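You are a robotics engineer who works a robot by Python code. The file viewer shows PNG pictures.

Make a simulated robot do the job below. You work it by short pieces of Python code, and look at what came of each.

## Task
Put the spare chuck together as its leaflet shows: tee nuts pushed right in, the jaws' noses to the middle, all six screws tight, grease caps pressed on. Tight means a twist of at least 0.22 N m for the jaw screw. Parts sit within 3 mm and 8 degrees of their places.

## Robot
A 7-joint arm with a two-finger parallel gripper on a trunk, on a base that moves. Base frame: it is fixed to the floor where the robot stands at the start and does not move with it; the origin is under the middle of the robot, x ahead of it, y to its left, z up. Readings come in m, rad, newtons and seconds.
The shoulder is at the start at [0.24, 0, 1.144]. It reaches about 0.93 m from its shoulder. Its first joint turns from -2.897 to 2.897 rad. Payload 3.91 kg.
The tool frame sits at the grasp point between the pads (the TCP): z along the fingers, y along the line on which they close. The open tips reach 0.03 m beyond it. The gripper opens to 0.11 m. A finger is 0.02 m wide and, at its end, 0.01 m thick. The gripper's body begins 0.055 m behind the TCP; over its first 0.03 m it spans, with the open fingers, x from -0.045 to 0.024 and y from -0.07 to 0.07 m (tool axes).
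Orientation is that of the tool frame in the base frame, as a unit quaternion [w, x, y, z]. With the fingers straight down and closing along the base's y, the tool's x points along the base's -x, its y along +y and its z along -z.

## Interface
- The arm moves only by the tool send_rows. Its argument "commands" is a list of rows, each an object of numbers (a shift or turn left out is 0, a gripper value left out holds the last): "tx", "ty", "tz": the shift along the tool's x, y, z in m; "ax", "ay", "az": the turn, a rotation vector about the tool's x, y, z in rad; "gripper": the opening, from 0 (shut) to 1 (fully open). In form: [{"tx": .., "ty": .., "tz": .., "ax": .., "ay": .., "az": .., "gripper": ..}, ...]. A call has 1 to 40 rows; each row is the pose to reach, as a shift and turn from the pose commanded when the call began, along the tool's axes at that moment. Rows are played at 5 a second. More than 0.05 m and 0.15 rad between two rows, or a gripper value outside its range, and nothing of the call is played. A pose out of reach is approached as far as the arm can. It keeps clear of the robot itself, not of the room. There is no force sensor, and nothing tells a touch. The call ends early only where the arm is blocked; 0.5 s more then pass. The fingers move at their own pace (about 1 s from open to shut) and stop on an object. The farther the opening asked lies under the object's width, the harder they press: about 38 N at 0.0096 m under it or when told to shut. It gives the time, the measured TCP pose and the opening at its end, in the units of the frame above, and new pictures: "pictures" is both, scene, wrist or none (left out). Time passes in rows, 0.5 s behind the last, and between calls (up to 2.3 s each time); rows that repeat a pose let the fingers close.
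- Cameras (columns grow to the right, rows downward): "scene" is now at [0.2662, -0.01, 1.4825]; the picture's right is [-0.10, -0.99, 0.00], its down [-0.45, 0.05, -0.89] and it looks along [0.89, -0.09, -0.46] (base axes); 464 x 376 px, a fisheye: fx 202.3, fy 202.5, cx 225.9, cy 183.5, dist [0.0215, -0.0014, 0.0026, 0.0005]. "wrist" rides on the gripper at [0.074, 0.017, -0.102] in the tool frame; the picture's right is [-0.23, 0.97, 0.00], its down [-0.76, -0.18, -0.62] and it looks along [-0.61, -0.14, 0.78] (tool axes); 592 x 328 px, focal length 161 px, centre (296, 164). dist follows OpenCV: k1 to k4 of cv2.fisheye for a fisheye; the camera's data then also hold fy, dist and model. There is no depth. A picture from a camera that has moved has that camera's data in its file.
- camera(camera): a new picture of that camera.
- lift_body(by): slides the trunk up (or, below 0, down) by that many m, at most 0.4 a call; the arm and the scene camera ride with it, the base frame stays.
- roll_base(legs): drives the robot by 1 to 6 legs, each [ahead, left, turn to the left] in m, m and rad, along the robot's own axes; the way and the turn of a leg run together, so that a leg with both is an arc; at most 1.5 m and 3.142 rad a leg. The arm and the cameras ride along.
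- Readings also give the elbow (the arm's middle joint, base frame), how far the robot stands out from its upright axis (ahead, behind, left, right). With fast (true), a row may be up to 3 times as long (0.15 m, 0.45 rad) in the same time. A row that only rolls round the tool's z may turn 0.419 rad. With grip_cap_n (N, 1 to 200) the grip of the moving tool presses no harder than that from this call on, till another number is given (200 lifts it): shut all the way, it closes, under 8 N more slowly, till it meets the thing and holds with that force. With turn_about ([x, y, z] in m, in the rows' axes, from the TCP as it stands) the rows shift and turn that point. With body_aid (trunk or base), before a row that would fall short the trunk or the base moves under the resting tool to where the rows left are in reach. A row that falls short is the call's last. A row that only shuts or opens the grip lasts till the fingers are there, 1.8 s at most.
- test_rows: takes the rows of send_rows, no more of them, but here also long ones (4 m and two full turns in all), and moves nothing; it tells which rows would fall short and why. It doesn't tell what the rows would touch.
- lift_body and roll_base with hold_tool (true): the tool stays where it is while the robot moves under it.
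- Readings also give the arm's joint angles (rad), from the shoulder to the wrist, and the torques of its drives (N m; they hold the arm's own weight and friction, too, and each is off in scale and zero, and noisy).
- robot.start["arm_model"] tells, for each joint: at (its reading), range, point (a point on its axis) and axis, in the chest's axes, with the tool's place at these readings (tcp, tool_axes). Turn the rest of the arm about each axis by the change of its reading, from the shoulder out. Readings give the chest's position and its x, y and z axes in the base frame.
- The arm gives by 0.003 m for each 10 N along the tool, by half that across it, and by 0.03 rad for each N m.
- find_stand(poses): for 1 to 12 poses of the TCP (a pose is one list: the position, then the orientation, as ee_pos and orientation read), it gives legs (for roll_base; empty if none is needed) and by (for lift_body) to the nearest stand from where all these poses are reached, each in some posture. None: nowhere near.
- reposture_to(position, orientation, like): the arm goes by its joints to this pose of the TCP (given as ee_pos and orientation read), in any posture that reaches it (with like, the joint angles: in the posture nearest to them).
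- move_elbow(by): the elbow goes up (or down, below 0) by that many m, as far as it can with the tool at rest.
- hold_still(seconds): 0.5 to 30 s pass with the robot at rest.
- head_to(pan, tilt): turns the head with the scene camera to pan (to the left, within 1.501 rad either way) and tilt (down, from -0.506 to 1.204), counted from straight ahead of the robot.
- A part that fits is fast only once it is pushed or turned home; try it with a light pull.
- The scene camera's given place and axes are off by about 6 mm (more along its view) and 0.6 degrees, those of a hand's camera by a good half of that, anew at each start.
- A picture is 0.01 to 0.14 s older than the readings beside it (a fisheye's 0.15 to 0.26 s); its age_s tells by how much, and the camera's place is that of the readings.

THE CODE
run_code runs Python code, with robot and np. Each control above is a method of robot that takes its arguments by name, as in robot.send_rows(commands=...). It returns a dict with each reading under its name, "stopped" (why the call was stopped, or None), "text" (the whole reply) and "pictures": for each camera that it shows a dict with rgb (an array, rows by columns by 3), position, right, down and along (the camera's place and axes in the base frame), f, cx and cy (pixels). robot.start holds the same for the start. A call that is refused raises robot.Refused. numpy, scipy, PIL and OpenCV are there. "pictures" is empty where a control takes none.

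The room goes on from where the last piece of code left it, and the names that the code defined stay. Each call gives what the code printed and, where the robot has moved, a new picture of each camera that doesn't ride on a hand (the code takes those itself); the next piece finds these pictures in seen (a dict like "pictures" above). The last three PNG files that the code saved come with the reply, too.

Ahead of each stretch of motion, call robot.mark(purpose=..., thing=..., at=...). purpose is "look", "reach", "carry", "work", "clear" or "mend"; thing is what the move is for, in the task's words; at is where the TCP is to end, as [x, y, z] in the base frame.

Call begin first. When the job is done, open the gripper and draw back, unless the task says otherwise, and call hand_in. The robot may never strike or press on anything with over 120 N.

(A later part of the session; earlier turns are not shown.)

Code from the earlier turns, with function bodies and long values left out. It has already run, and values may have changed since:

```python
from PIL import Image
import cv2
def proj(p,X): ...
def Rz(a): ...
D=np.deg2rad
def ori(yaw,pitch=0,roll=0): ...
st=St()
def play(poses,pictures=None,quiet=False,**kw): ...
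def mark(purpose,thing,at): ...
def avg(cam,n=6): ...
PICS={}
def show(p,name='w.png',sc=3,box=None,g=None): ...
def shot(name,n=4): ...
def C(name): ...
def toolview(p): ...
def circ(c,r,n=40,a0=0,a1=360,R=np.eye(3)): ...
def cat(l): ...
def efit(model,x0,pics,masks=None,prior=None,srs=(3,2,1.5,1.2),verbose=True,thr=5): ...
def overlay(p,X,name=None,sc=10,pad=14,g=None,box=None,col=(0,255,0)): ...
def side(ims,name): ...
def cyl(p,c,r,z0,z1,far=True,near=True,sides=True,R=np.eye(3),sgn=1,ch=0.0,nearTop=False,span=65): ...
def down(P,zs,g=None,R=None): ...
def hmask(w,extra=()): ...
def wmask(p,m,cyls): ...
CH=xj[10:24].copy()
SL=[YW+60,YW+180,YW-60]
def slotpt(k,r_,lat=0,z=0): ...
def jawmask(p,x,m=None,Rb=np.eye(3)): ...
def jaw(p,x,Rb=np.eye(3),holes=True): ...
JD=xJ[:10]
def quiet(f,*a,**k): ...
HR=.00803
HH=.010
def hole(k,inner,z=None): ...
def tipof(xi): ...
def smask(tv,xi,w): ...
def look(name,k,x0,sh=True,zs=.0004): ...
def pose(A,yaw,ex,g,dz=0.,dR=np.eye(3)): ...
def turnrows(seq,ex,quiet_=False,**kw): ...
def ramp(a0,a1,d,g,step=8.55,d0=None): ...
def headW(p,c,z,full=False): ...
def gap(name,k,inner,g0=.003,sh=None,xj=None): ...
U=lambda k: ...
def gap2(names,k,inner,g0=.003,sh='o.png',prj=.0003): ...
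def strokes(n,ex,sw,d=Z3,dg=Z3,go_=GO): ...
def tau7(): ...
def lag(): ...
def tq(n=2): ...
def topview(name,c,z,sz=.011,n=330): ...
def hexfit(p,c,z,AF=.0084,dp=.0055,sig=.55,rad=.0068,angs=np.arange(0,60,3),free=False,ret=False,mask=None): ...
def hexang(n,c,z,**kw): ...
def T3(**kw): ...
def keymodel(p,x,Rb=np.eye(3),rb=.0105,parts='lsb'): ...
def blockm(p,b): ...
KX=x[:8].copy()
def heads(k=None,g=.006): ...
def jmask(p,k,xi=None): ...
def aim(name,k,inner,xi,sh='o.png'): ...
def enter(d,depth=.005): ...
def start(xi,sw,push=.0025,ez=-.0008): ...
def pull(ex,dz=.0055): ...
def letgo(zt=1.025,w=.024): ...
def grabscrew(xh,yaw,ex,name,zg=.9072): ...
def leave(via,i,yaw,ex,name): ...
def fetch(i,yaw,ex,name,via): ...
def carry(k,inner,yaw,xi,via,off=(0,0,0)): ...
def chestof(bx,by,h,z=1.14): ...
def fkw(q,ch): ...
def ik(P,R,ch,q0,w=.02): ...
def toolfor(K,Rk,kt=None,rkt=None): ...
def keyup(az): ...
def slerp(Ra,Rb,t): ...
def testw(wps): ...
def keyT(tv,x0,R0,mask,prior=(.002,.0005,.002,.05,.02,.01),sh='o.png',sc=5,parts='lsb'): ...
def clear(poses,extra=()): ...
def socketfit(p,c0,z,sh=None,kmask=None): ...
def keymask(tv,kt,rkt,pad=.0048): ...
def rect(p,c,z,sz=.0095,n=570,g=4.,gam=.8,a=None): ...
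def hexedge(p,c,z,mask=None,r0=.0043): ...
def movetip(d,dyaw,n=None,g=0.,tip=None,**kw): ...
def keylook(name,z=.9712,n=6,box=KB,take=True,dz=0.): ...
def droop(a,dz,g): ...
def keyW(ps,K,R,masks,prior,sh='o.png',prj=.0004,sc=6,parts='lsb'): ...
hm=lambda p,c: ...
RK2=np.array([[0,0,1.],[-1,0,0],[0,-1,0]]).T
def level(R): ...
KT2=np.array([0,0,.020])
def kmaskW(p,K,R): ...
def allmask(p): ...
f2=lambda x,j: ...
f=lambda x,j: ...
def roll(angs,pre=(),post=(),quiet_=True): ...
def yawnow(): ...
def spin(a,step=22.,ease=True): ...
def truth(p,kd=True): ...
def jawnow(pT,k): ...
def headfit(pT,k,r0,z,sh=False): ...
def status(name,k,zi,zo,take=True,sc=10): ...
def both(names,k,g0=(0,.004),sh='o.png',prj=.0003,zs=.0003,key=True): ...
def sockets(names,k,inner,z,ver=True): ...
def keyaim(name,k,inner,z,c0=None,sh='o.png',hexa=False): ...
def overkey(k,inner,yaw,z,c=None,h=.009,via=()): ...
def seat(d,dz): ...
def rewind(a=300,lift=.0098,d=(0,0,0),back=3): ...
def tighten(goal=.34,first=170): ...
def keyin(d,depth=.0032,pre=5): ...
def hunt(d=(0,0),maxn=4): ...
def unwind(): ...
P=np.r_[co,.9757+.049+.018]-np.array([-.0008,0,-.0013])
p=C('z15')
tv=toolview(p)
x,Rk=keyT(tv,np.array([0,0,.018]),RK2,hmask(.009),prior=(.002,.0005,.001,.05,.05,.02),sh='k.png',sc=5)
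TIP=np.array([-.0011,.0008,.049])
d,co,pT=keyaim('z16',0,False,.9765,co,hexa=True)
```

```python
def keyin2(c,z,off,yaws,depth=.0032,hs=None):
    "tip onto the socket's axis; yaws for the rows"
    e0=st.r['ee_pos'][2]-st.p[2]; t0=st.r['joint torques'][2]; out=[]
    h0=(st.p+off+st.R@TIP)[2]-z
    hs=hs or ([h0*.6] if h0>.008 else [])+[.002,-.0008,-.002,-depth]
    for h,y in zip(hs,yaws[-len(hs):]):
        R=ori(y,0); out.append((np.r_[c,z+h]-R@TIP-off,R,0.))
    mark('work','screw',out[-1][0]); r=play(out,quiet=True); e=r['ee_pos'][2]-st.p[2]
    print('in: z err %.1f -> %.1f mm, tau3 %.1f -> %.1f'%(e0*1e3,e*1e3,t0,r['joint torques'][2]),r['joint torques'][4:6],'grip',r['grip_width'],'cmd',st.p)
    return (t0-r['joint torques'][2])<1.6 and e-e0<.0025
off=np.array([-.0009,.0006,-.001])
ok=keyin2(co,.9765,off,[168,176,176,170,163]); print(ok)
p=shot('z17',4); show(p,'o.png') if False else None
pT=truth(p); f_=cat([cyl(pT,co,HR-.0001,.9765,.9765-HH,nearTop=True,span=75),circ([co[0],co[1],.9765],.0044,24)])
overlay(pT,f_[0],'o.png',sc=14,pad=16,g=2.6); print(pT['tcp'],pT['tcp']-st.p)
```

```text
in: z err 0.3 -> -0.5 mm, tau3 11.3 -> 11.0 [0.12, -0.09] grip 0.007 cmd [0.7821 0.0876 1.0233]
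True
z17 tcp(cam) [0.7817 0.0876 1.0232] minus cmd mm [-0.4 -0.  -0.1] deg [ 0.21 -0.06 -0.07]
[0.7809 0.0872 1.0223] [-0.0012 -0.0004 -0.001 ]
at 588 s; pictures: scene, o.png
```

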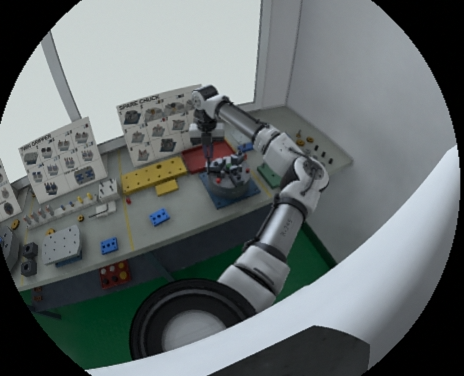

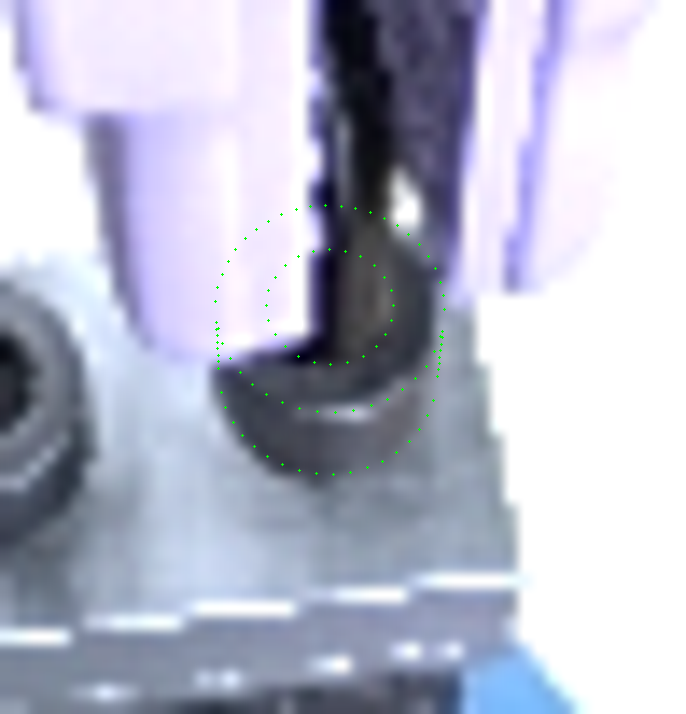

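```python
print(co)
AX=np.r_[co+[.0010,-.0002]]
r=seat(AX-st.p[:2],.0032); print(r['joint torques'],r['ee_pos']-st.p,r['grip_width'])
roll(spin(150)); roll(spin(150)) if tau7()<.1 else None
YAWU=163-300
```

```text
[0.7799 0.0877]
[0.7, 12.13, 9.94, 0.95, 0.44, -0.49, 0.0] [ 0.0015 -0.0008  0.0018] 0.007
t 591.1 turned 150 yaw 13 q7 0.27 tau7 0.025 lag -0.03 grip 7.0  dz -0.1 tau3 11.8 tau5,6 [-0.4, 1.63] 
t 593.0 turned 150 yaw -137 q7 2.89 tau7 -0.005 lag 0.18 grip 7.0  dz 1.3 tau3 9.7 tau5,6 [-0.15, -0.6]
at 593 s; pictures: scene
```

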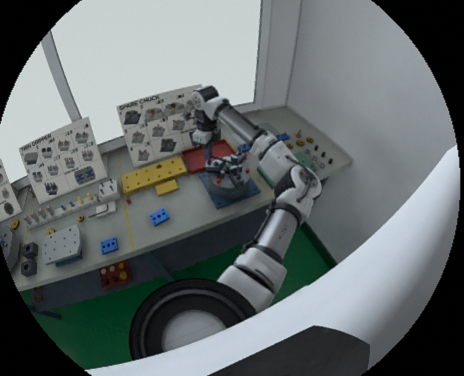

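```python
def rewind2(c,a=300,lift=.0098,back=3):
    global YAWU
    R=st.R@Rz(D(-back)); xy=c-(R@TIP)[:2]-off[:2]; P=np.r_[xy,st.p[2]]; mark('work','screw',P)
    play([(P+[0,0,.0005],R,0.)]+down(P,[P[2]+lift*.55,P[2]+lift],0.,R),quiet=True); r=roll(spin(-a)); YAWU=YAWU+a+back; return r
rewind2(co)
d,c1,pT=keyaim('z18',0,False,.9756,co,hexa=True); print(YAWU,yawnow(),c1)
```

```text
t 598.3 turned -300 yaw 166 q7 -2.38 tau7 0.045 lag 0.11 grip 7.0  dz -0.1 tau3 11.1 tau5,6 [0.01, 0.09] 
z18 tcp(cam) [0.7811 0.0895 1.0305] minus cmd mm [0.1 1.  0.6] deg [-0.13  0.1   0.05]
head r,lat [74.68  0.34] socket-tip mm [ 0.83 -0.57 -4.94] true-cmd [-0.8  0.5 -0.4]
hex (np.float64(35.520245874821), np.float64(0.3328598721672959)) key 16.0
166 166.00000000000003 [0.7796 0.0878]
at 598 s; pictures: scene, o.png
```

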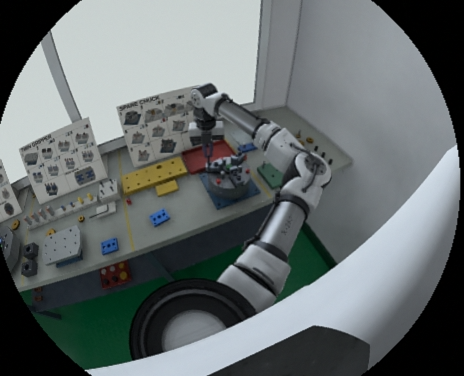

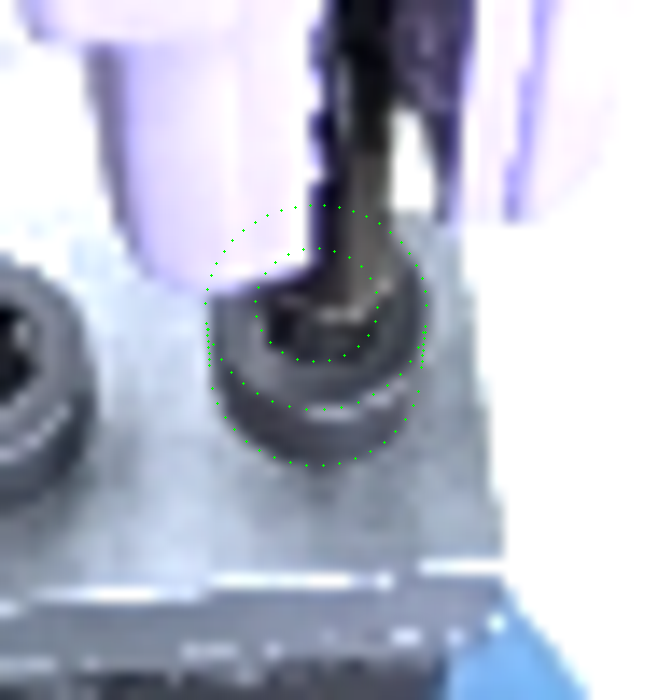

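```python
def stroke(c,z,ys,goal=.32,first=300,ax=None):
    "enter, seat, turn; returns True when tight, False at the wrist's end, None if the key did not enter"
    global YAWU
    if not keyin2(c,z,off,ys): return None
    a=c if ax is None else ax
    P=np.r_[a-off[:2],max(z+.0428,1.0138)-off[2]]; r=seat(P[:2]-st.p[:2],st.p[2]-P[2]); YAWU=ys[-1]
    print('seated',r['joint torques'],np.round((r['ee_pos']-st.p)*1e3,1))
    y0=yawnow(); q0=st.r['joint angles'][6]
    t=tighten(goal,first); YAWU-=np.rad2deg(st.r['joint angles'][6]-q0); YAWU=yawnow()+360*np.round((YAWU-yawnow())/360)
    return t
off=np.array([-.0009,.0004,-.0008]); co=(co+c1)/2
print(stroke(co,.9756,[171,171,166,160],first=300),YAWU)
```

```text
in: z err -0.1 -> 1.2 mm, tau3 11.1 -> 11.4 [0.12, -0.06] grip 0.007 cmd [0.7819 0.0877 1.0222]
seated [1.05, 12.23, 9.76, -0.11, 0.29, -0.98, -0.04] [ 1.8 -0.7  0. ]
t 603.7 turned 298 yaw -138 q7 2.93 tau7 0.025 lag -0.22 grip 7.0  dz -0.4 tau3 10.8 tau5,6 [-0.61, -1.01] 
False -138.4537154836458
at 604 s; pictures: scene
```

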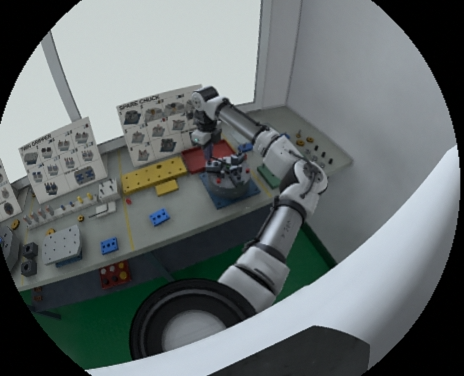

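```python
rewind2(co)
d,c1,pT=keyaim('z19',0,False,.9746,co,sh=None); print(YAWU,yawnow(),c1)
for n,g in(('z16',.0053),('z18',.0044),('z19',.0034)): both([n],0,(0,g))
```

```text
t 608.9 turned -300 yaw 165 q7 -2.37 tau7 0.025 lag -0.06 grip 7.0  dz 0.2 tau3 10.9 tau5,6 [0.06, -0.02] 
z19 tcp(cam) [0.7802 0.0883 1.0285] minus cmd mm [-0.6 -0.4 -0.5] deg [-0.04 -0.01  0.02]
head r,lat [74.41 -0.01] socket-tip mm [ 0.81 -0.69 -4.28] true-cmd [-0.6 -0.1 -1.1]
164.5462845163542 164.5462845163542 [0.7798 0.0874]
['z16'] jaw r,lat,yaw,z [61.74 -0.01 -4.25  0.24] 
 inner r,lat,gap [49.88  0.36 -0.75] outer [74.77  0.59  3.52] mid r 62.32 shifts [-0.   0.   0.2]
['z18'] jaw r,lat,yaw,z [61.68  0.04  7.62  0.39] 
 inner r,lat,gap [50.31  0.14  0.01] outer [74.59  0.37  4.15] mid r 62.45 shifts [0.  0.  0.4]
['z19'] jaw r,lat,yaw,z [61.43 -0.03 -0.39  0.2 ] 
 inner r,lat,gap [49.89  0.33 -0.81] outer [74.31  0.09  3.25] mid r 62.10 shifts [-0.   0.   0.2]
at 609 s; pictures: scene, o.png
```

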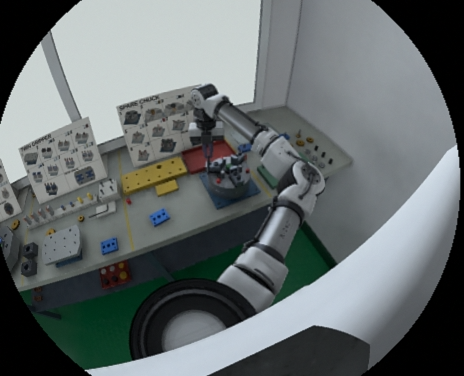

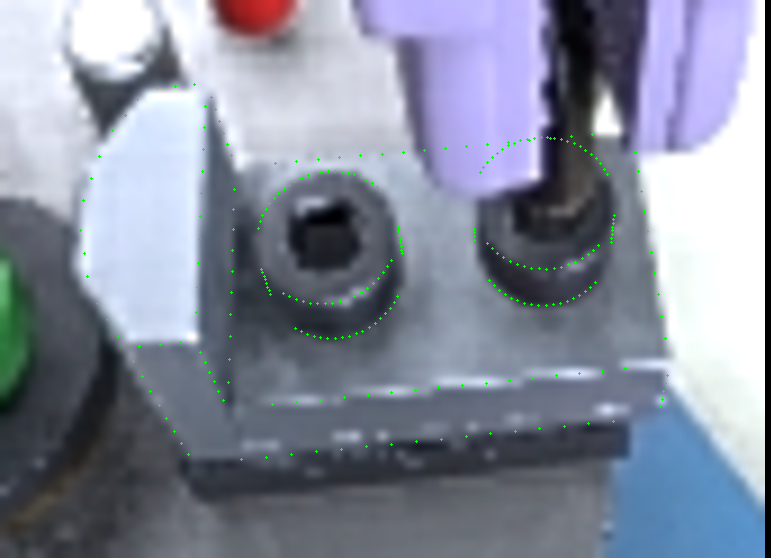

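```python
def nextys(): y=YAWU; return [y+5,y+5,y,y-6]
t=stroke(co,.9746,nextys(),first=300); print(t,YAWU)
if t is False and tau7()<.07:
    rewind2(co); t=stroke(co,.9736,nextys(),first=170); print(t,YAWU)
```

```text
in: z err 0.2 -> 0.6 mm, tau3 10.9 -> 10.9 [0.01, 0.39] grip 0.007 cmd [0.782  0.0877 1.0212]
seated [0.27, 12.33, 9.68, 0.7, 0.43, -0.73, -0.07] [ 2.  -0.2 -0.2]
t 614.0 turned 298 yaw -139 q7 2.92 tau7 0.025 lag -0.29 grip 7.0  dz 0.7 tau3 10.4 tau5,6 [-0.5, -0.36] 
False -139.10529005410848
t 618.4 turned -300 yaw 164 q7 -2.36 tau7 -0.005 lag 0.12 grip 7.0  dz -0.1 tau3 11.0 tau5,6 [0.09, -0.05] 
in: z err -0.1 -> 2.1 mm, tau3 11.0 -> 9.8 [-0.03, 0.02] grip 0.007 cmd [0.782  0.0877 1.0202]
seated [0.87, 11.4, 7.35, -0.1, -0.06, -0.47, -0.05] [-0.3 -1.5  3.6]
t 622.1 turned 170 yaw -12 q7 0.72 tau7 -0.005 lag 0.17 grip 7.0  dz -0.2 tau3 12.6 tau5,6 [-0.52, 0.75] 
t 623.8 turned 127 yaw -139 q7 2.94 tau7 0.025 lag 0.07 grip 7.0  dz -0.8 tau3 12.5 tau5,6 [-0.18, 0.02] 
False -138.95814589607278
at 624 s; pictures: scene
```

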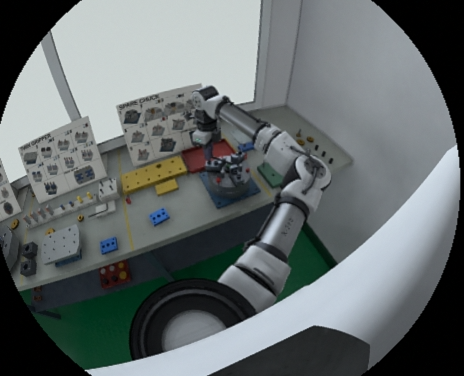

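```python
p=shot('z20',5); pT=truth(p); print(pT['tcp'],pT['tcp']-st.p, st.r['joint torques'])
x=both(['z20'],0,(0,.0015))
```

```text
z20 tcp(cam) [0.7813 0.088  1.0168] minus cmd mm [ 0.7  0.6 -0.4] deg [-0.12  0.17  0.19]
[0.7794 0.0876 1.017 ] [-0.0012  0.0002 -0.0002] [1.84, 13.41, 12.48, 0.01, -0.18, 0.02, -0.03]
['z20'] jaw r,lat,yaw,z [61.57  0.19 -5.84  0.12] 
 inner r,lat,gap [48.85 -0.    0.  ] outer [75.53 -0.99  4.73] mid r 62.19 shifts [0.  0.  0.2]
at 624 s; pictures: o.png
```

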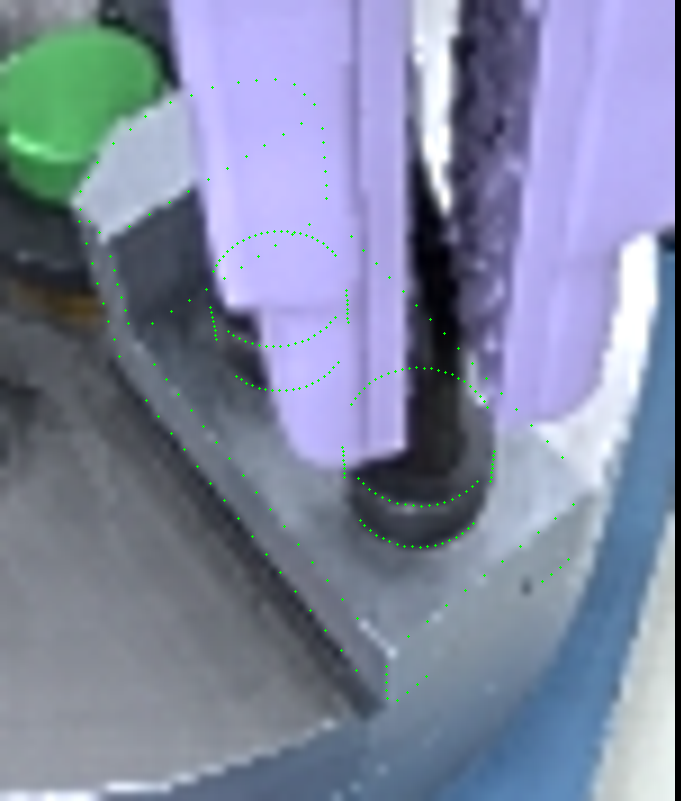

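```python
rewind2(co)
d,c1,pT=keyaim('z21',0,False,.9726,co,sh='k.png'); print(YAWU,yawnow(),c1)
x=both(['z21'],0,(0,.0015))
def tipcrop(n,box=(262,150,312,205),sc=12,g=2.6):
    im=PICS[n]['rgb'][box[1]:box[3],box[0]:box[2]].astype(float); im=cv2.resize(im,None,fx=sc,fy=sc,interpolation=cv2.INTER_CUBIC)
    return (np.clip(im*g/255,0,1)**.8*255).astype(np.uint8)
tv=toolview(C('z21')); print(proj(tv,np.array([[0,0,.049],[0,0,.03]])))
```

```text
t 628.1 turned -300 yaw 164 q7 -2.35 tau7 0.035 lag -0.03 grip 7.0  dz -1.1 tau3 10.6 tau5,6 [-0.02, -0.08] 
z21 tcp(cam) [0.7817 0.0887 1.0271] minus cmd mm [ 0.8 -0.   0.1] deg [-0.04  0.21 -0.04]
head r,lat [75.41 -0.59] socket-tip mm [ 1.75 -0.73 -5.1 ] true-cmd [-0.4  0.6 -0.3]
164.04185410392722 164.04185410392725 [0.7808 0.0881]
['z21'] jaw r,lat,yaw,z [62.32 -0.57  5.13  0.53] 
 inner r,lat,gap [50.86  0.06 -0.81] outer [75.22 -1.12  2.57] mid r 63.04 shifts [0.1 0.  0.5]
[[293.698  129.1168]
 [293.4232 138.9313]]
at 628 s; pictures: scene, k.png, o.png
```

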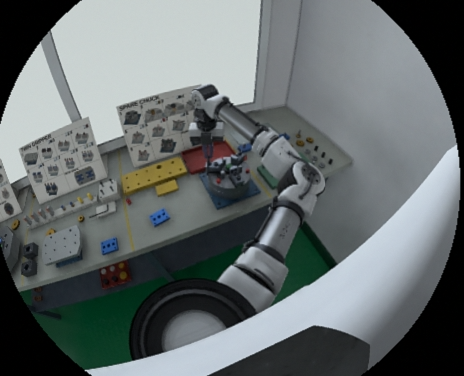

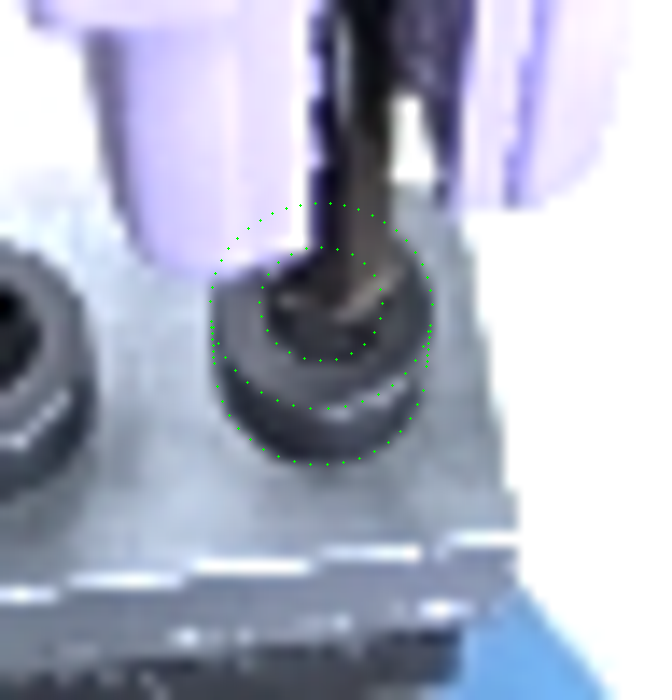

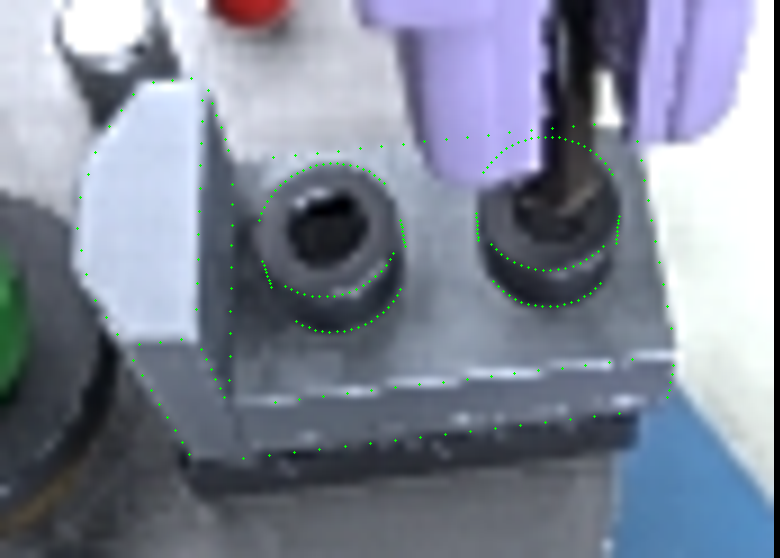

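```python
def tipcrop(n,T=None,box=(278,112,312,156),sc=13,g=2.8,ctr=None):
    im=PICS[n]['rgb'][box[1]:box[3],box[0]:box[2]].astype(float); im=cv2.resize(im,None,fx=sc,fy=sc,interpolation=cv2.INTER_CUBIC)
    im=(np.clip(im*g/255,0,1)**.8*255).astype(np.uint8)
    if T is not None:
        tv=toolview(C(n)); V=np.array([T+.0045*np.array([np.cos(a),np.sin(a),0]) for a in D(np.arange(6)*60.)])
        for u,v in proj(tv,V): cv2.circle(im,(int((u-box[0]+.5)*sc),int((v-box[1]+.5)*sc)),2,(0,255,0),-1)
    return im[::-1,::-1] if False else im
ims=[tipcrop(n,TIP) for n in('z16','z18','z19','z21')]
Image.fromarray(np.hstack(ims)).save('o.png')
ims=[tipcrop(n,np.array([-.0001,.0005,.049])) for n in('z8','z9','z10','z11')]
Image.fromarray(np.hstack(ims)).save('k.png')
```

```text
at 628 s; pictures: o.png, k.png
```

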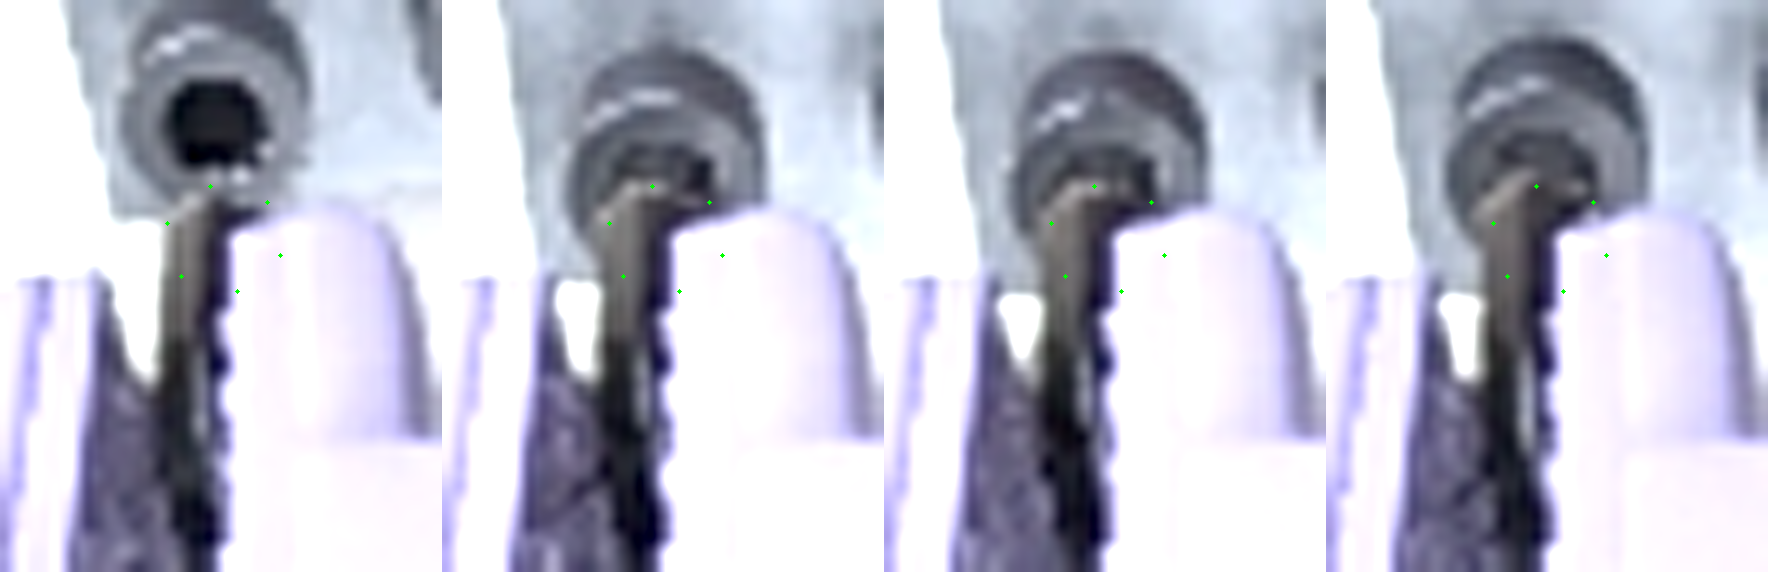

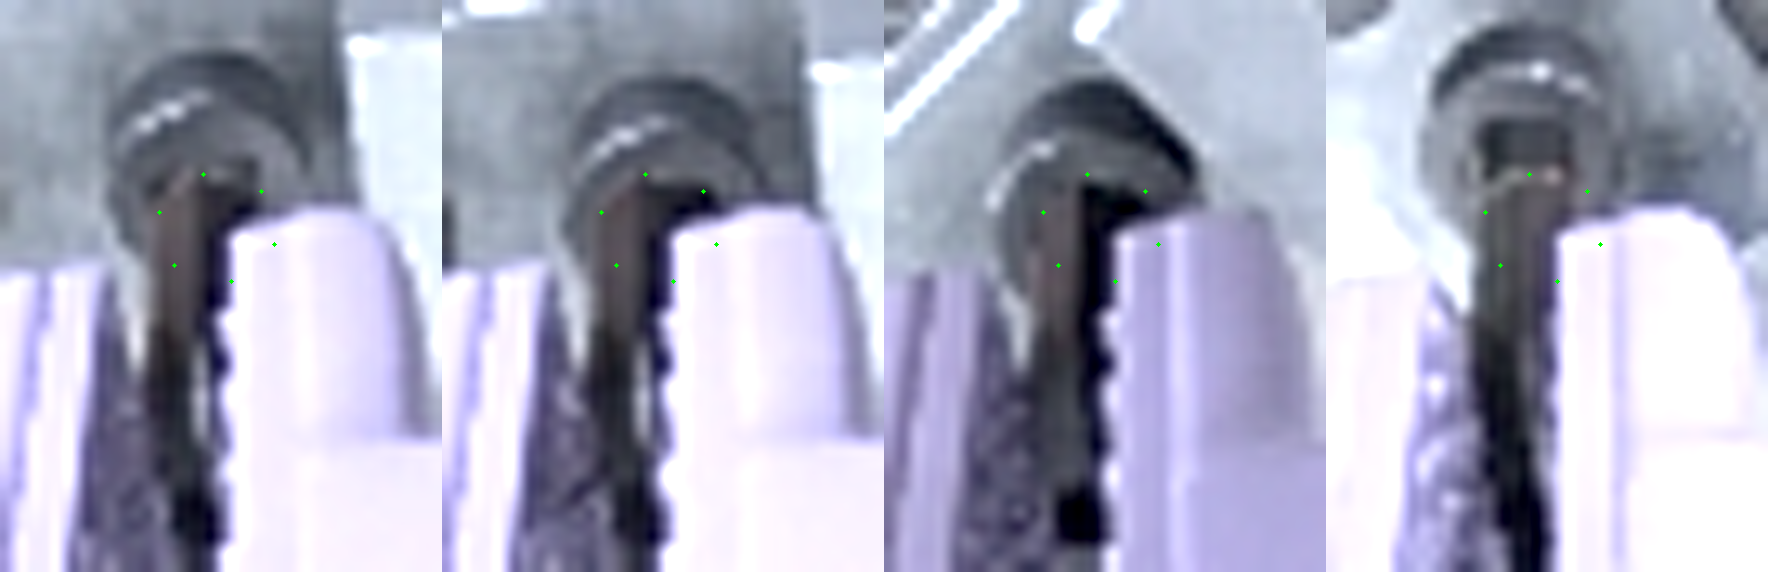

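```python
TIP=np.array([-.0009,.0007,.049])
def keyin2(c,z,off,yaws,depth=.0032,hs=None):
    "tip onto the socket's axis; yaws for the rows"
    e0=st.r['ee_pos'][2]-st.p[2]; t0=st.r['joint torques'][2]; out=[]
    h0=(st.p+off+st.R@TIP)[2]-z
    hs=hs or ([h0*.6] if h0>.008 else [])+[.002,-.0008,-.002,-depth]
    for h,y in zip(hs,yaws[-len(hs):]):
        R=ori(y,0); out.append((np.r_[c,z+h]-R@TIP-off,R,0.))
    mark('work','screw',out[-1][0]); r=play(out,quiet=True); e=r['ee_pos'][2]-st.p[2]
    print('in: z err %.1f -> %.1f mm, tau3 %.1f -> %.1f'%(e0*1e3,e*1e3,t0,r['joint torques'][2]),r['joint torques'][4:6],'grip',r['grip_width'],'cmd',st.p)
    return (11.1-r['joint torques'][2])+(e*1e3)*.6<2.0
def stroke(c,z,ys,goal=.32,first=300,ax=None,o=None,enter=True):
    "enter, seat, turn; returns True when tight, False at the wrist's end, None if the key did not enter"
    global YAWU
    o=off if o is None else o
    if enter:
        ok=keyin2(c,z,o,ys); YAWU=ys[-1]
        if not ok: return None
    a=c if ax is None else ax
    P=np.r_[a-o[:2],max(z+.0428,1.0138)-o[2]]; r=seat(P[:2]-st.p[:2],st.p[2]-P[2])
    print('seated',r['joint torques'],np.round((r['ee_pos']-st.p)*1e3,1))
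    q0=st.r['joint angles'][6]
    t=tighten(goal,first); YAWU-=np.rad2deg(st.r['joint angles'][6]-q0); YAWU=yawnow()+360*np.round((YAWU-yawnow())/360)
    return t
o=pT['tcp']-st.p; o[2]=-.0008
t=stroke(c1-[.0002,.0001],.9726,nextys(),first=150,o=o); print(t,YAWU)
```

```text
in: z err -1.1 -> 1.0 mm, tau3 10.6 -> 9.8 [-0.07, 0.11] grip 0.007 cmd [0.7821 0.0877 1.0192]
seated [2.21, 10.66, 7.04, 0.2, -0.24, -0.56, -0.07] [0.4 0.1 3.8]
t 631.7 turned 150 yaw 8 q7 0.35 tau7 0.005 lag 0.10 grip 7.0  dz 4.4 tau3 8.4 tau5,6 [-0.45, 0.37] 
t 633.4 turned 130 yaw -122 q7 2.63 tau7 0.315 lag 0.52 grip 7.9  dz 0.8 tau3 10.7 tau5,6 [-0.63, 0.56] 
True -121.95814589607279
at 633 s; pictures: scene
```

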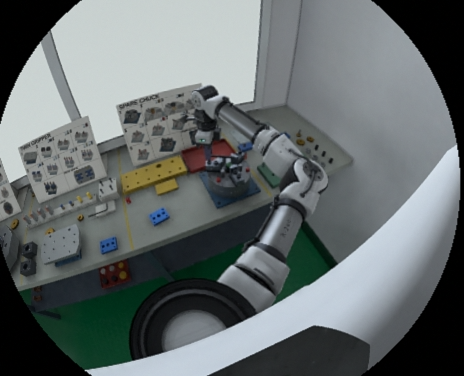

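```python
p=shot('z22',5); pT=truth(p); print(pT['tcp'],pT['tcp']-st.p, st.r['joint torques'])
ts=[robot.camera(camera='wrist') for i in range(3)]; print([t.get('joint torques') for t in ts])
f_=cat([cyl(pT,co,HR-.0001,.9712,.9712-HH,nearTop=True,span=75),circ([co[0],co[1],.9712],.0044,24)])
overlay(pT,f_[0],'o.png',sc=14,pad=22,g=2.6)
Image.fromarray(np.hstack([tipcrop(n,TIP) for n in('z20','z22')])).save('k.png')
```

```text
z22 tcp(cam) [0.78   0.0877 1.0171] minus cmd mm [-1.   0.3  0.9] deg [0.32 0.27 0.56]
[0.7788 0.0868 1.0174] [-0.0021 -0.0006  0.0012] [1.6, 12.58, 10.72, -0.31, -0.63, 0.56, 0.26]
[None, None, None]
at 633 s; pictures: o.png, k.png
```

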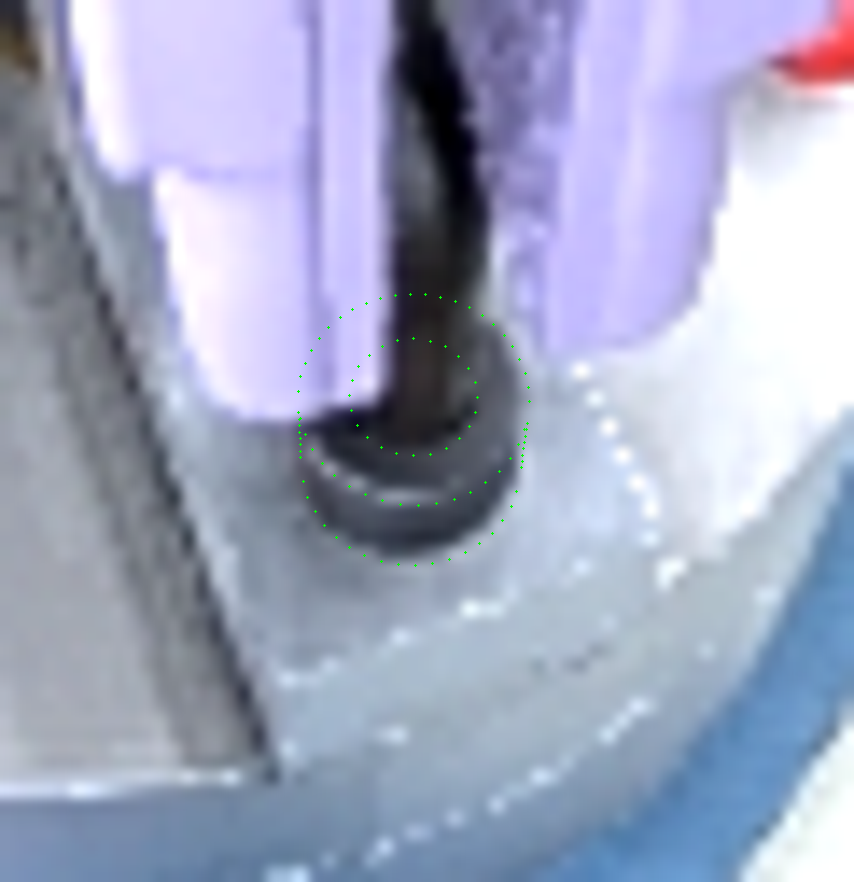

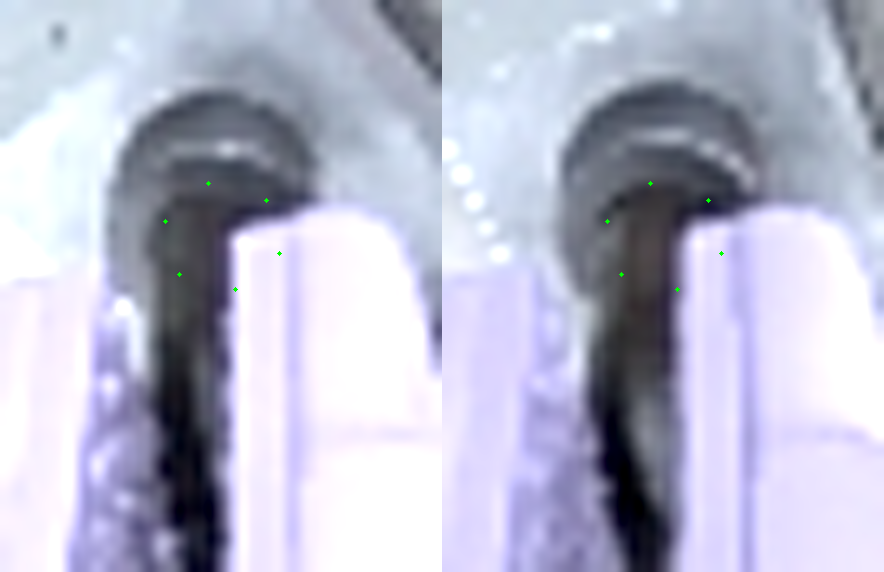

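```python
for i in range(2):
    r=robot.hold_still(seconds=.5); print(r['joint torques'],r['grip_width'])
```

```text
[1.52, 12.96, 10.25, -0.46, -0.58, 0.61, 0.23] 0.0079
[1.59, 12.73, 10.37, -0.46, -0.6, 0.66, 0.21] 0.0079
at 634 s; pictures: scene
```

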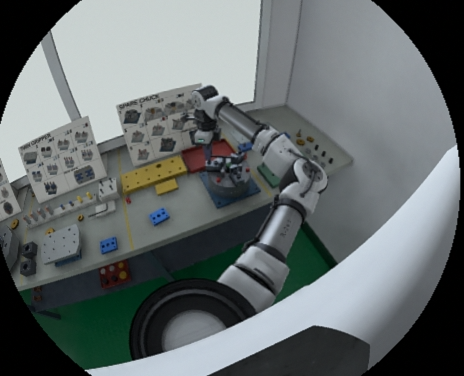

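```python
mark('work','screw',st.p); roll([6,11,14]); YAWU-=14
r=robot.hold_still(seconds=.5); print(r['joint torques'],r['grip_width'])
p=shot('z23',5); pT=truth(p); print(pT['tcp'],pT['tcp']-st.p)
Image.fromarray(np.hstack([tipcrop(n,TIP,box=(272,112,312,176)) for n in('z20','z22','z23')])).save('k.png')
```

```text
t 635.5 turned 14 yaw -136 q7 2.88 tau7 0.255 lag 0.26 grip 9.3  dz 1.5 tau3 8.9 tau5,6 [-0.56, -0.3] 
[2.87, 12.05, 8.68, -0.43, -0.41, -0.45, 0.19] 0.0095
z23 tcp(cam) [0.7804 0.0881 1.0181] minus cmd mm [-0.6  0.7  1.9] deg [0.1  0.25 0.33]
[0.7799 0.0883 1.0183] [-0.0011  0.0009  0.0021]
at 636 s; pictures: scene, k.png
```

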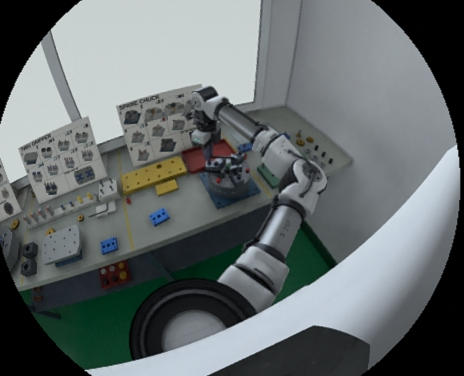

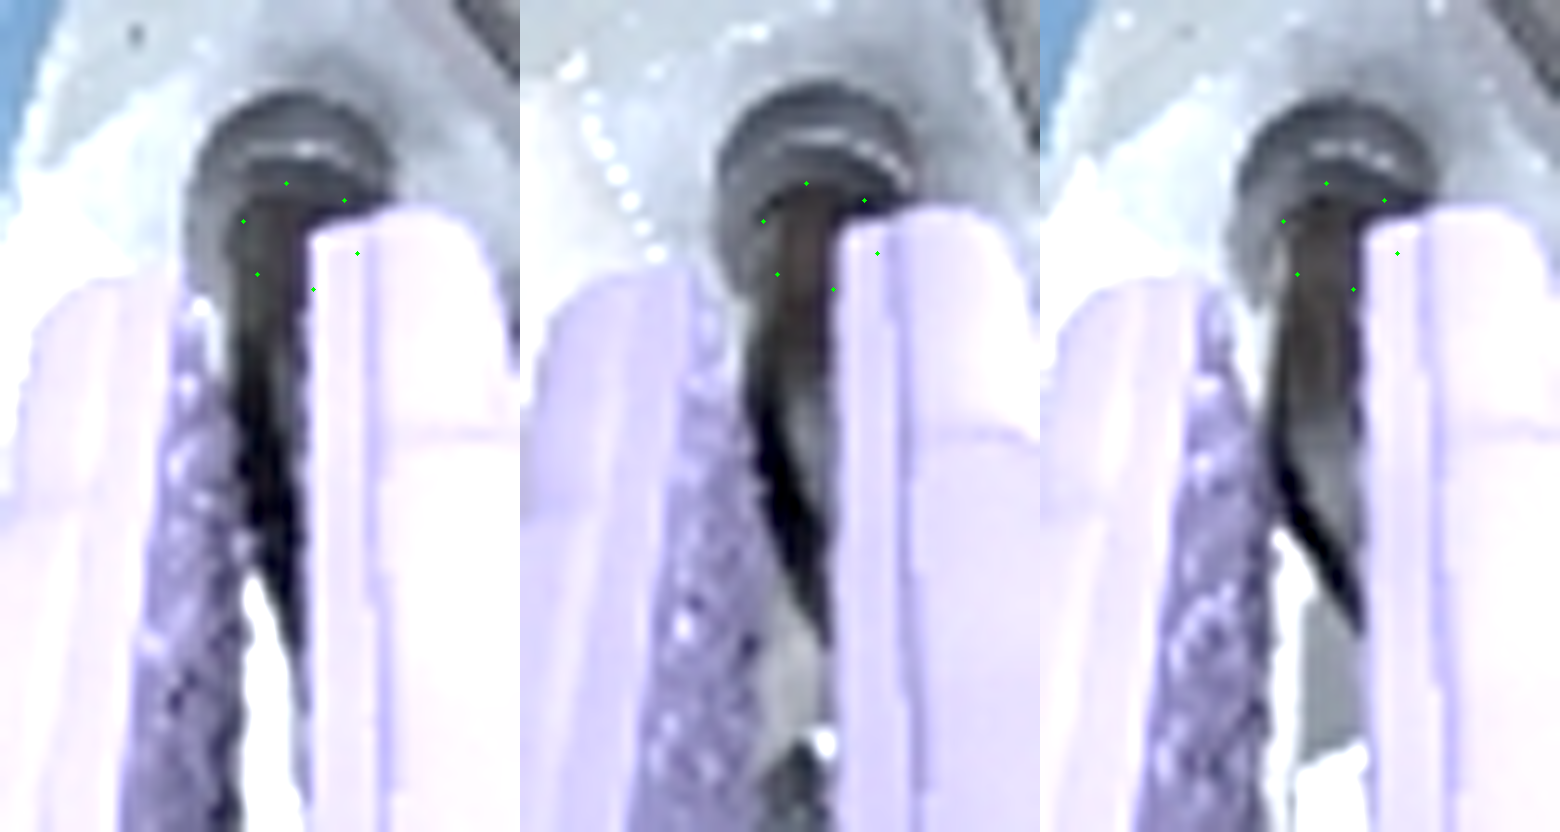

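```python
mark('mend','hex key',st.p+[0,0,-.0014]); roll([-6,-15,-22,-25]); YAWU-=-25
r=play([(st.p+[0,0,-.0014],st.R,0.)],quiet=True); print(r['joint torques'],r['grip_width'],np.round((r['ee_pos']-st.p)*1e3,1))
p=shot('z24',5); pT=truth(p); print(pT['tcp'],pT['tcp']-st.p,YAWU,yawnow())
Image.fromarray(np.hstack([tipcrop(n,TIP,box=(272,112,312,176)) for n in('z20','z23','z24')])).save('k.png')
```

```text
t 637.1 turned -25 yaw -111 q7 2.45 tau7 0.035 lag 0.02 grip 7.0  dz 1.6 tau3 9.5 tau5,6 [-0.76, -0.54] 
[4.13, 11.28, 7.7, -0.82, -0.88, -0.42, -0.02] 0.007 [-0.3  1.6  2.9]
z24 tcp(cam) [0.7818 0.0878 1.0179] minus cmd mm [0.8 0.4 3.1] deg [0.27 0.02 0.15]
[0.7795 0.0878 1.0175] [-0.0014  0.0004  0.0027] -110.95814589607278 -110.95814589607279
at 637 s; pictures: scene, k.png
```

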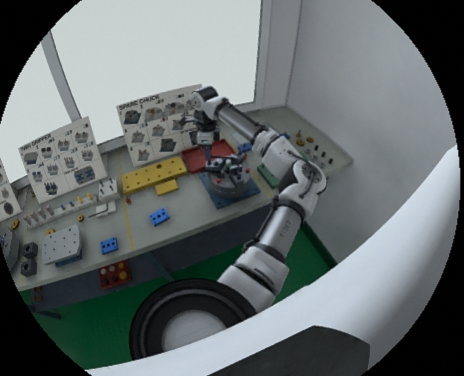

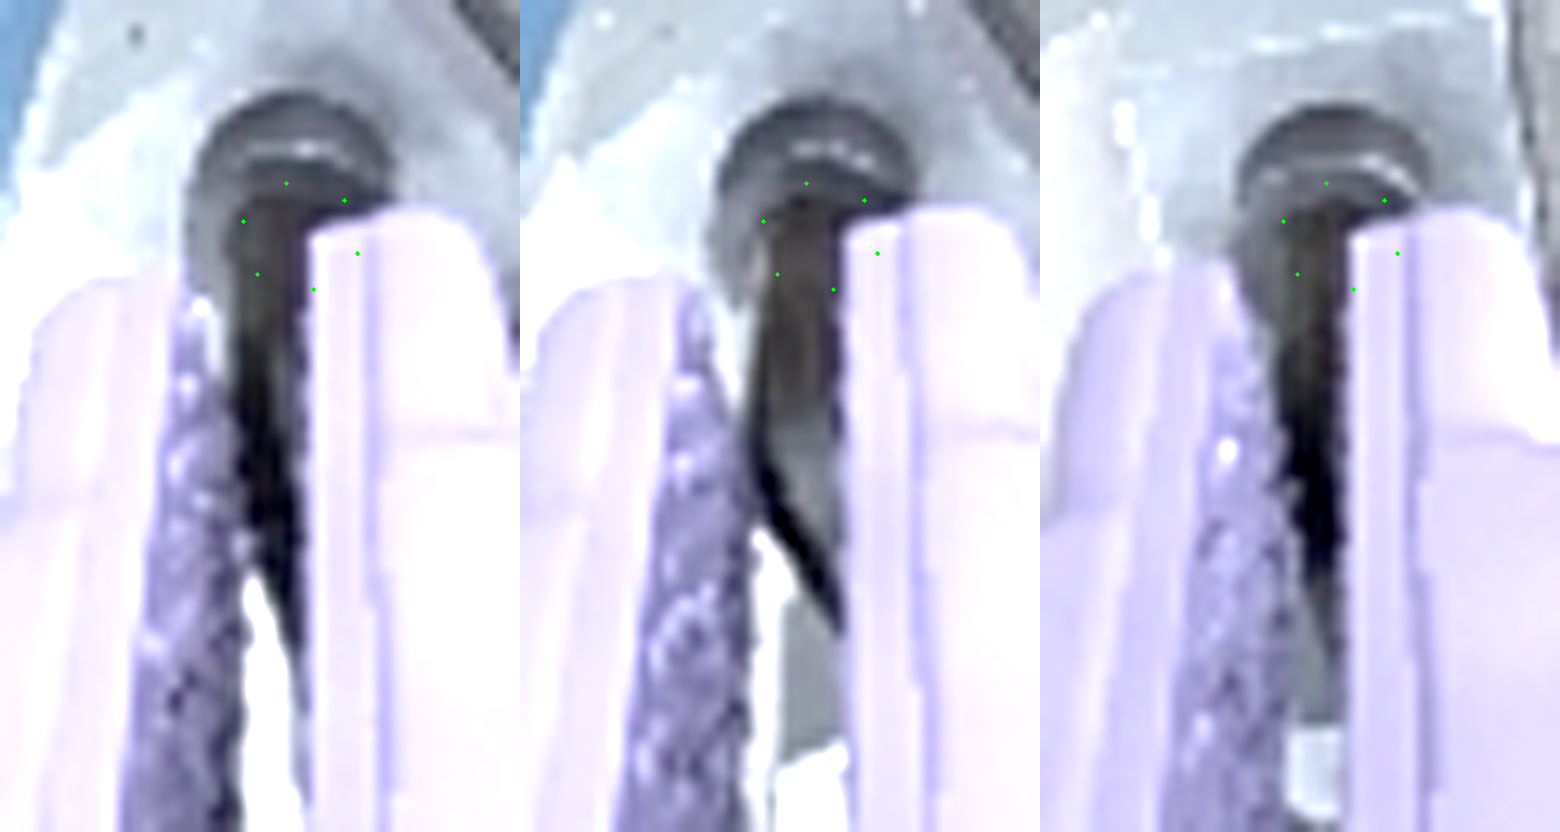

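```python
def gapfit(n,k,inner,dr,lat=0.,g0=.001,sh=None):
    "head at a fixed place on the jaw; only its height is free"
    p=truth(C(n)); m=hmask(p['gw']+.002)&keymask(toolview(p),np.array([0,0,.018]),RK2,pad=.006)
    mj=jawmask(p,np.r_[slotpt(k,.0616)[:2],D(SL[k]),CH[8]],m); z0=CH[8]+JD[3]+HH
    fj=lambda x,j:jaw(p,np.r_[slotpt(k,x[0],x[1])[:2],D(SL[k])+x[2],CH[8],JD],holes=False)
    xj=quiet(efit,fj,np.r_[.0615,0,0],[p],[wmask(p,mj,heads(k))],prior=[.003,.002,.005],srs=(2.5,2,1.5,1.2))
    f=lambda x,j:cyl(p,slotpt(k,xj[0]+dr+x[1],xj[1]+lat+x[2])[:2],HR-.0001,z0+x[0],z0+x[0]-HH,nearTop=True,span=60)
    x=quiet(efit,f,[g0,0,0],[p],[mj],prior=[.004,.0001,.0001],srs=(3,2,1.5,1.2))
    print(n,'yaw %.0f'%np.rad2deg(np.arctan2(-p['R'][1,0],-p['R'][0,0])),'jaw',np.round(xj[:2]*1e3,2),'gap',np.round(x*1e3,2))
    return overlay(p,np.vstack([fj(xj,0)[0],f(x,0)[0]]),None,sc=8,pad=6,g=2.2)
ims=[gapfit(n,0,False,.0130,.0002,g) for n,g in(('z16',.005),('z18',.004),('z19',.003),('z20',.002),('z21',.002),('z22',.001),('z23',.001),('z24',.001))]
side(ims[5:],'o.png')
```

```text
z16 yaw 160 jaw [61.76  0.18] gap [ 4.38 -0.02  0.02]
z18 yaw 166 jaw [61.54  0.28] gap [ 4.3   0.06 -0.01]
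z19 yaw 165 jaw [61.39  0.1 ] gap [2.87 0.02 0.  ]
z20 yaw -139 jaw [61.47  0.23] gap [ 0.71 -0.09 -0.11]
z21 yaw 164 jaw [62.21 -0.25] gap [ 0.51  0.11 -0.04]
z22 yaw -121 jaw [60.75  0.19] gap [-0.45 -0.01 -0.06]
z23 yaw -136 jaw [61.51  0.67] gap [ 0.21 -0.12 -0.15]
z24 yaw -111 jaw [60.68  0.39] gap [-0.15 -0.04 -0.14]
at 637 s; pictures: o.png
```

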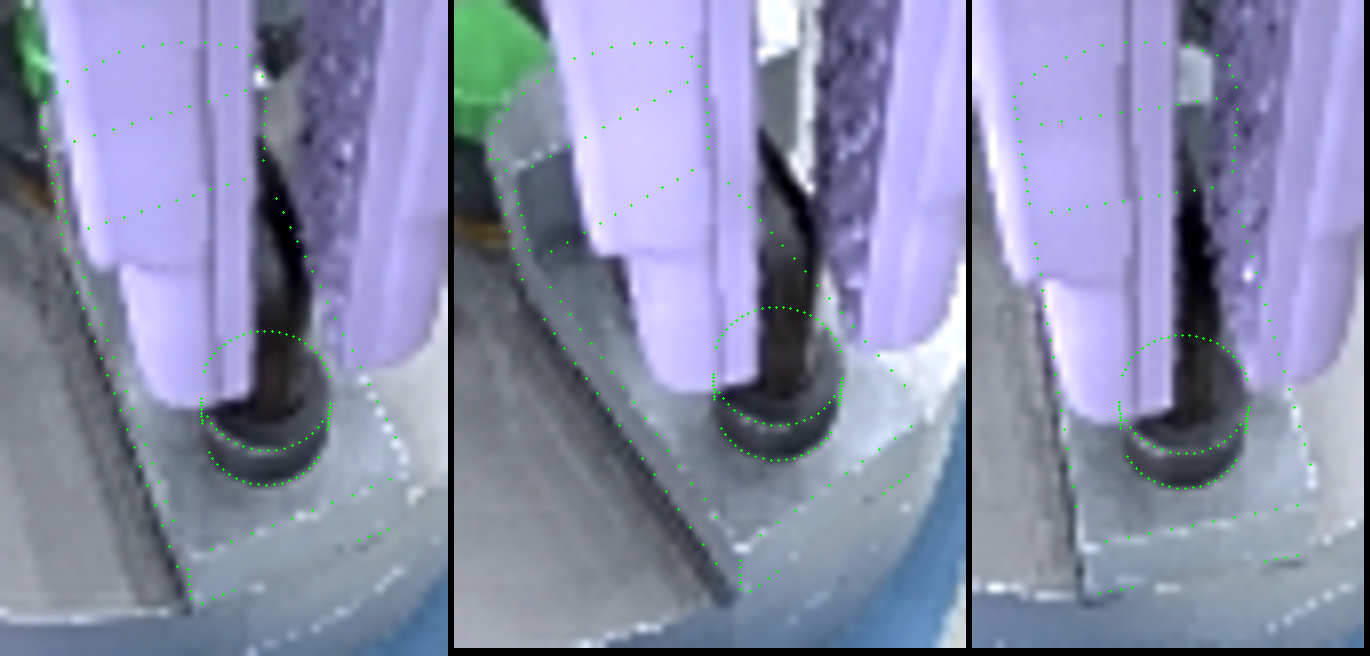

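```python
def sockT(n,k,inner,z,c0=None):
    p=truth(C(n)); m=hmask(p['gw']+.002)&keymask(toolview(p),np.array([0,0,.018]),RK2,pad=.006)
    f=lambda x,j:cyl(p,x[:2],HR-.0001,z,z-HH,nearTop=True,span=70)
    c=quiet(efit,f,hole(k,inner)[:2] if c0 is None else c0,[p],[m],prior=[.003,.003],srs=(3,2,1.5,1.2))
    s=p['R'].T@(np.r_[c,z]-p['tcp']); print(n,'socket top in tool mm',np.round(s*1e3,2)); return c,s,p
for n,z in(('z17',.9763),('z18',.9753),('z19',.9741),('z20',.9719),('z21',.9719),('z22',.9712),('z23',.9712),('z24',.9712)): sockT(n,0,False,z,co)
```

```text
z17 socket top in tool mm [-0.88  0.62 46.02]
z18 socket top in tool mm [-0.37  1.08 54.24]
z19 socket top in tool mm [-0.43  1.18 53.78]
z20 socket top in tool mm [ 0.15  0.37 45.15]
z21 socket top in tool mm [ 0.44  0.94 54.8 ]
z22 socket top in tool mm [ 0.41  0.71 46.22]
z23 socket top in tool mm [-1.04  0.28 47.07]
z24 socket top in tool mm [-1.13  0.26 46.27]
at 637 s; pictures: none, as the robot has not moved
```

```python
roll([-3,-6]); YAWU+=6; print(st.r['joint torques'],np.round((st.r['ee_pos']-st.p)*1e3,1))
p=shot('z25',5); c,s,pT=sockT('z25',0,False,.9712,co); print(pT['tcp'],pT['tcp']-st.p)
```

```text
t 638.1 turned -6 yaw -105 q7 2.35 tau7 -0.065 lag -0.57 grip 6.9  dz 2.7 tau3 8.0 tau5,6 [-0.57, -0.05] 
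[2.82, 11.34, 7.97, -0.64, -0.57, -0.05, -0.12] [-0.2  1.3  2.7]
z25 tcp(cam) [0.781  0.0864 1.0157] minus cmd mm [ 0.  -1.   0.9] deg [ 0.29  0.13 -0.56]
z25 socket top in tool mm [-0.55  0.02 45.51]
[0.7797 0.0873 1.0167] [-0.0013 -0.0001  0.0019]
at 638 s; pictures: scene
```

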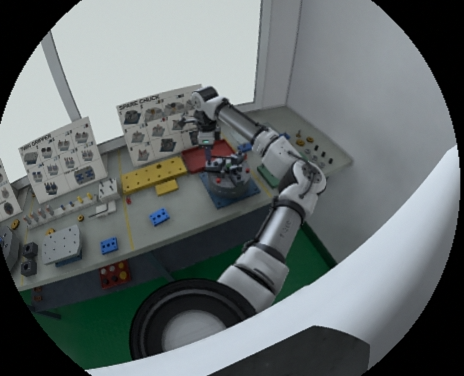

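```python
def keycrop(n,K,Rk,box=(274,116,314,186),sc=12,g=2.6):
    im=PICS[n]['rgb'][box[1]:box[3],box[0]:box[2]].astype(float); im=cv2.resize(im,None,fx=sc,fy=sc,interpolation=cv2.INTER_CUBIC)
    im=(np.clip(im*g/255,0,1)**.8*255).astype(np.uint8); tv=toolview(C(n))
    X=keymodel(tv,np.r_[K,0,KX[4:]],Rk)[0]
    for u,v in proj(tv,X): cv2.circle(im,(int((u-box[0]+.5)*sc),int((v-box[1]+.5)*sc)),2,(0,255,0),-1)
    return im
Image.fromarray(np.hstack([keycrop(n,np.array([0,.0005,.018]),RK2) for n in('z10','z20','z25')])).save('k.png')
ps=avg('scene',12); print({k:v for k,v in ps.items() if k!='rgb'})
uv=proj(ps,np.array([st.p]))[0]; print(uv)
b=(int(uv[0])-25,int(uv[1])-20,int(uv[0])+45,int(uv[1])+30)
im=cv2.resize(ps['rgb'][b[1]:b[3],b[0]:b[2]].astype(float),None,fx=16,fy=16,interpolation=cv2.INTER_CUBIC)
Image.fromarray((np.clip(im*1.8/255,0,1)**.8*255).astype(np.uint8)).save('o.png')
```

```text
{'position': array([0.2442, 0.1976, 1.4693]), 'right': array([-0.317 , -0.9484,  0.0002]), 'down': array([-0.7112,  0.2375, -0.6617]), 'along': array([ 0.6275, -0.2098, -0.7498]), 'f': 202.3, 'cx': 225.9, 'cy': 183.5, 'fy': 202.5, 'dist': array([ 0.0215, -0.0014,  0.0026,  0.0005]), 'model': 'fisheye', 'age_s': 0.211}
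[207.1147 152.8308]
at 638 s; pictures: k.png, o.png
```

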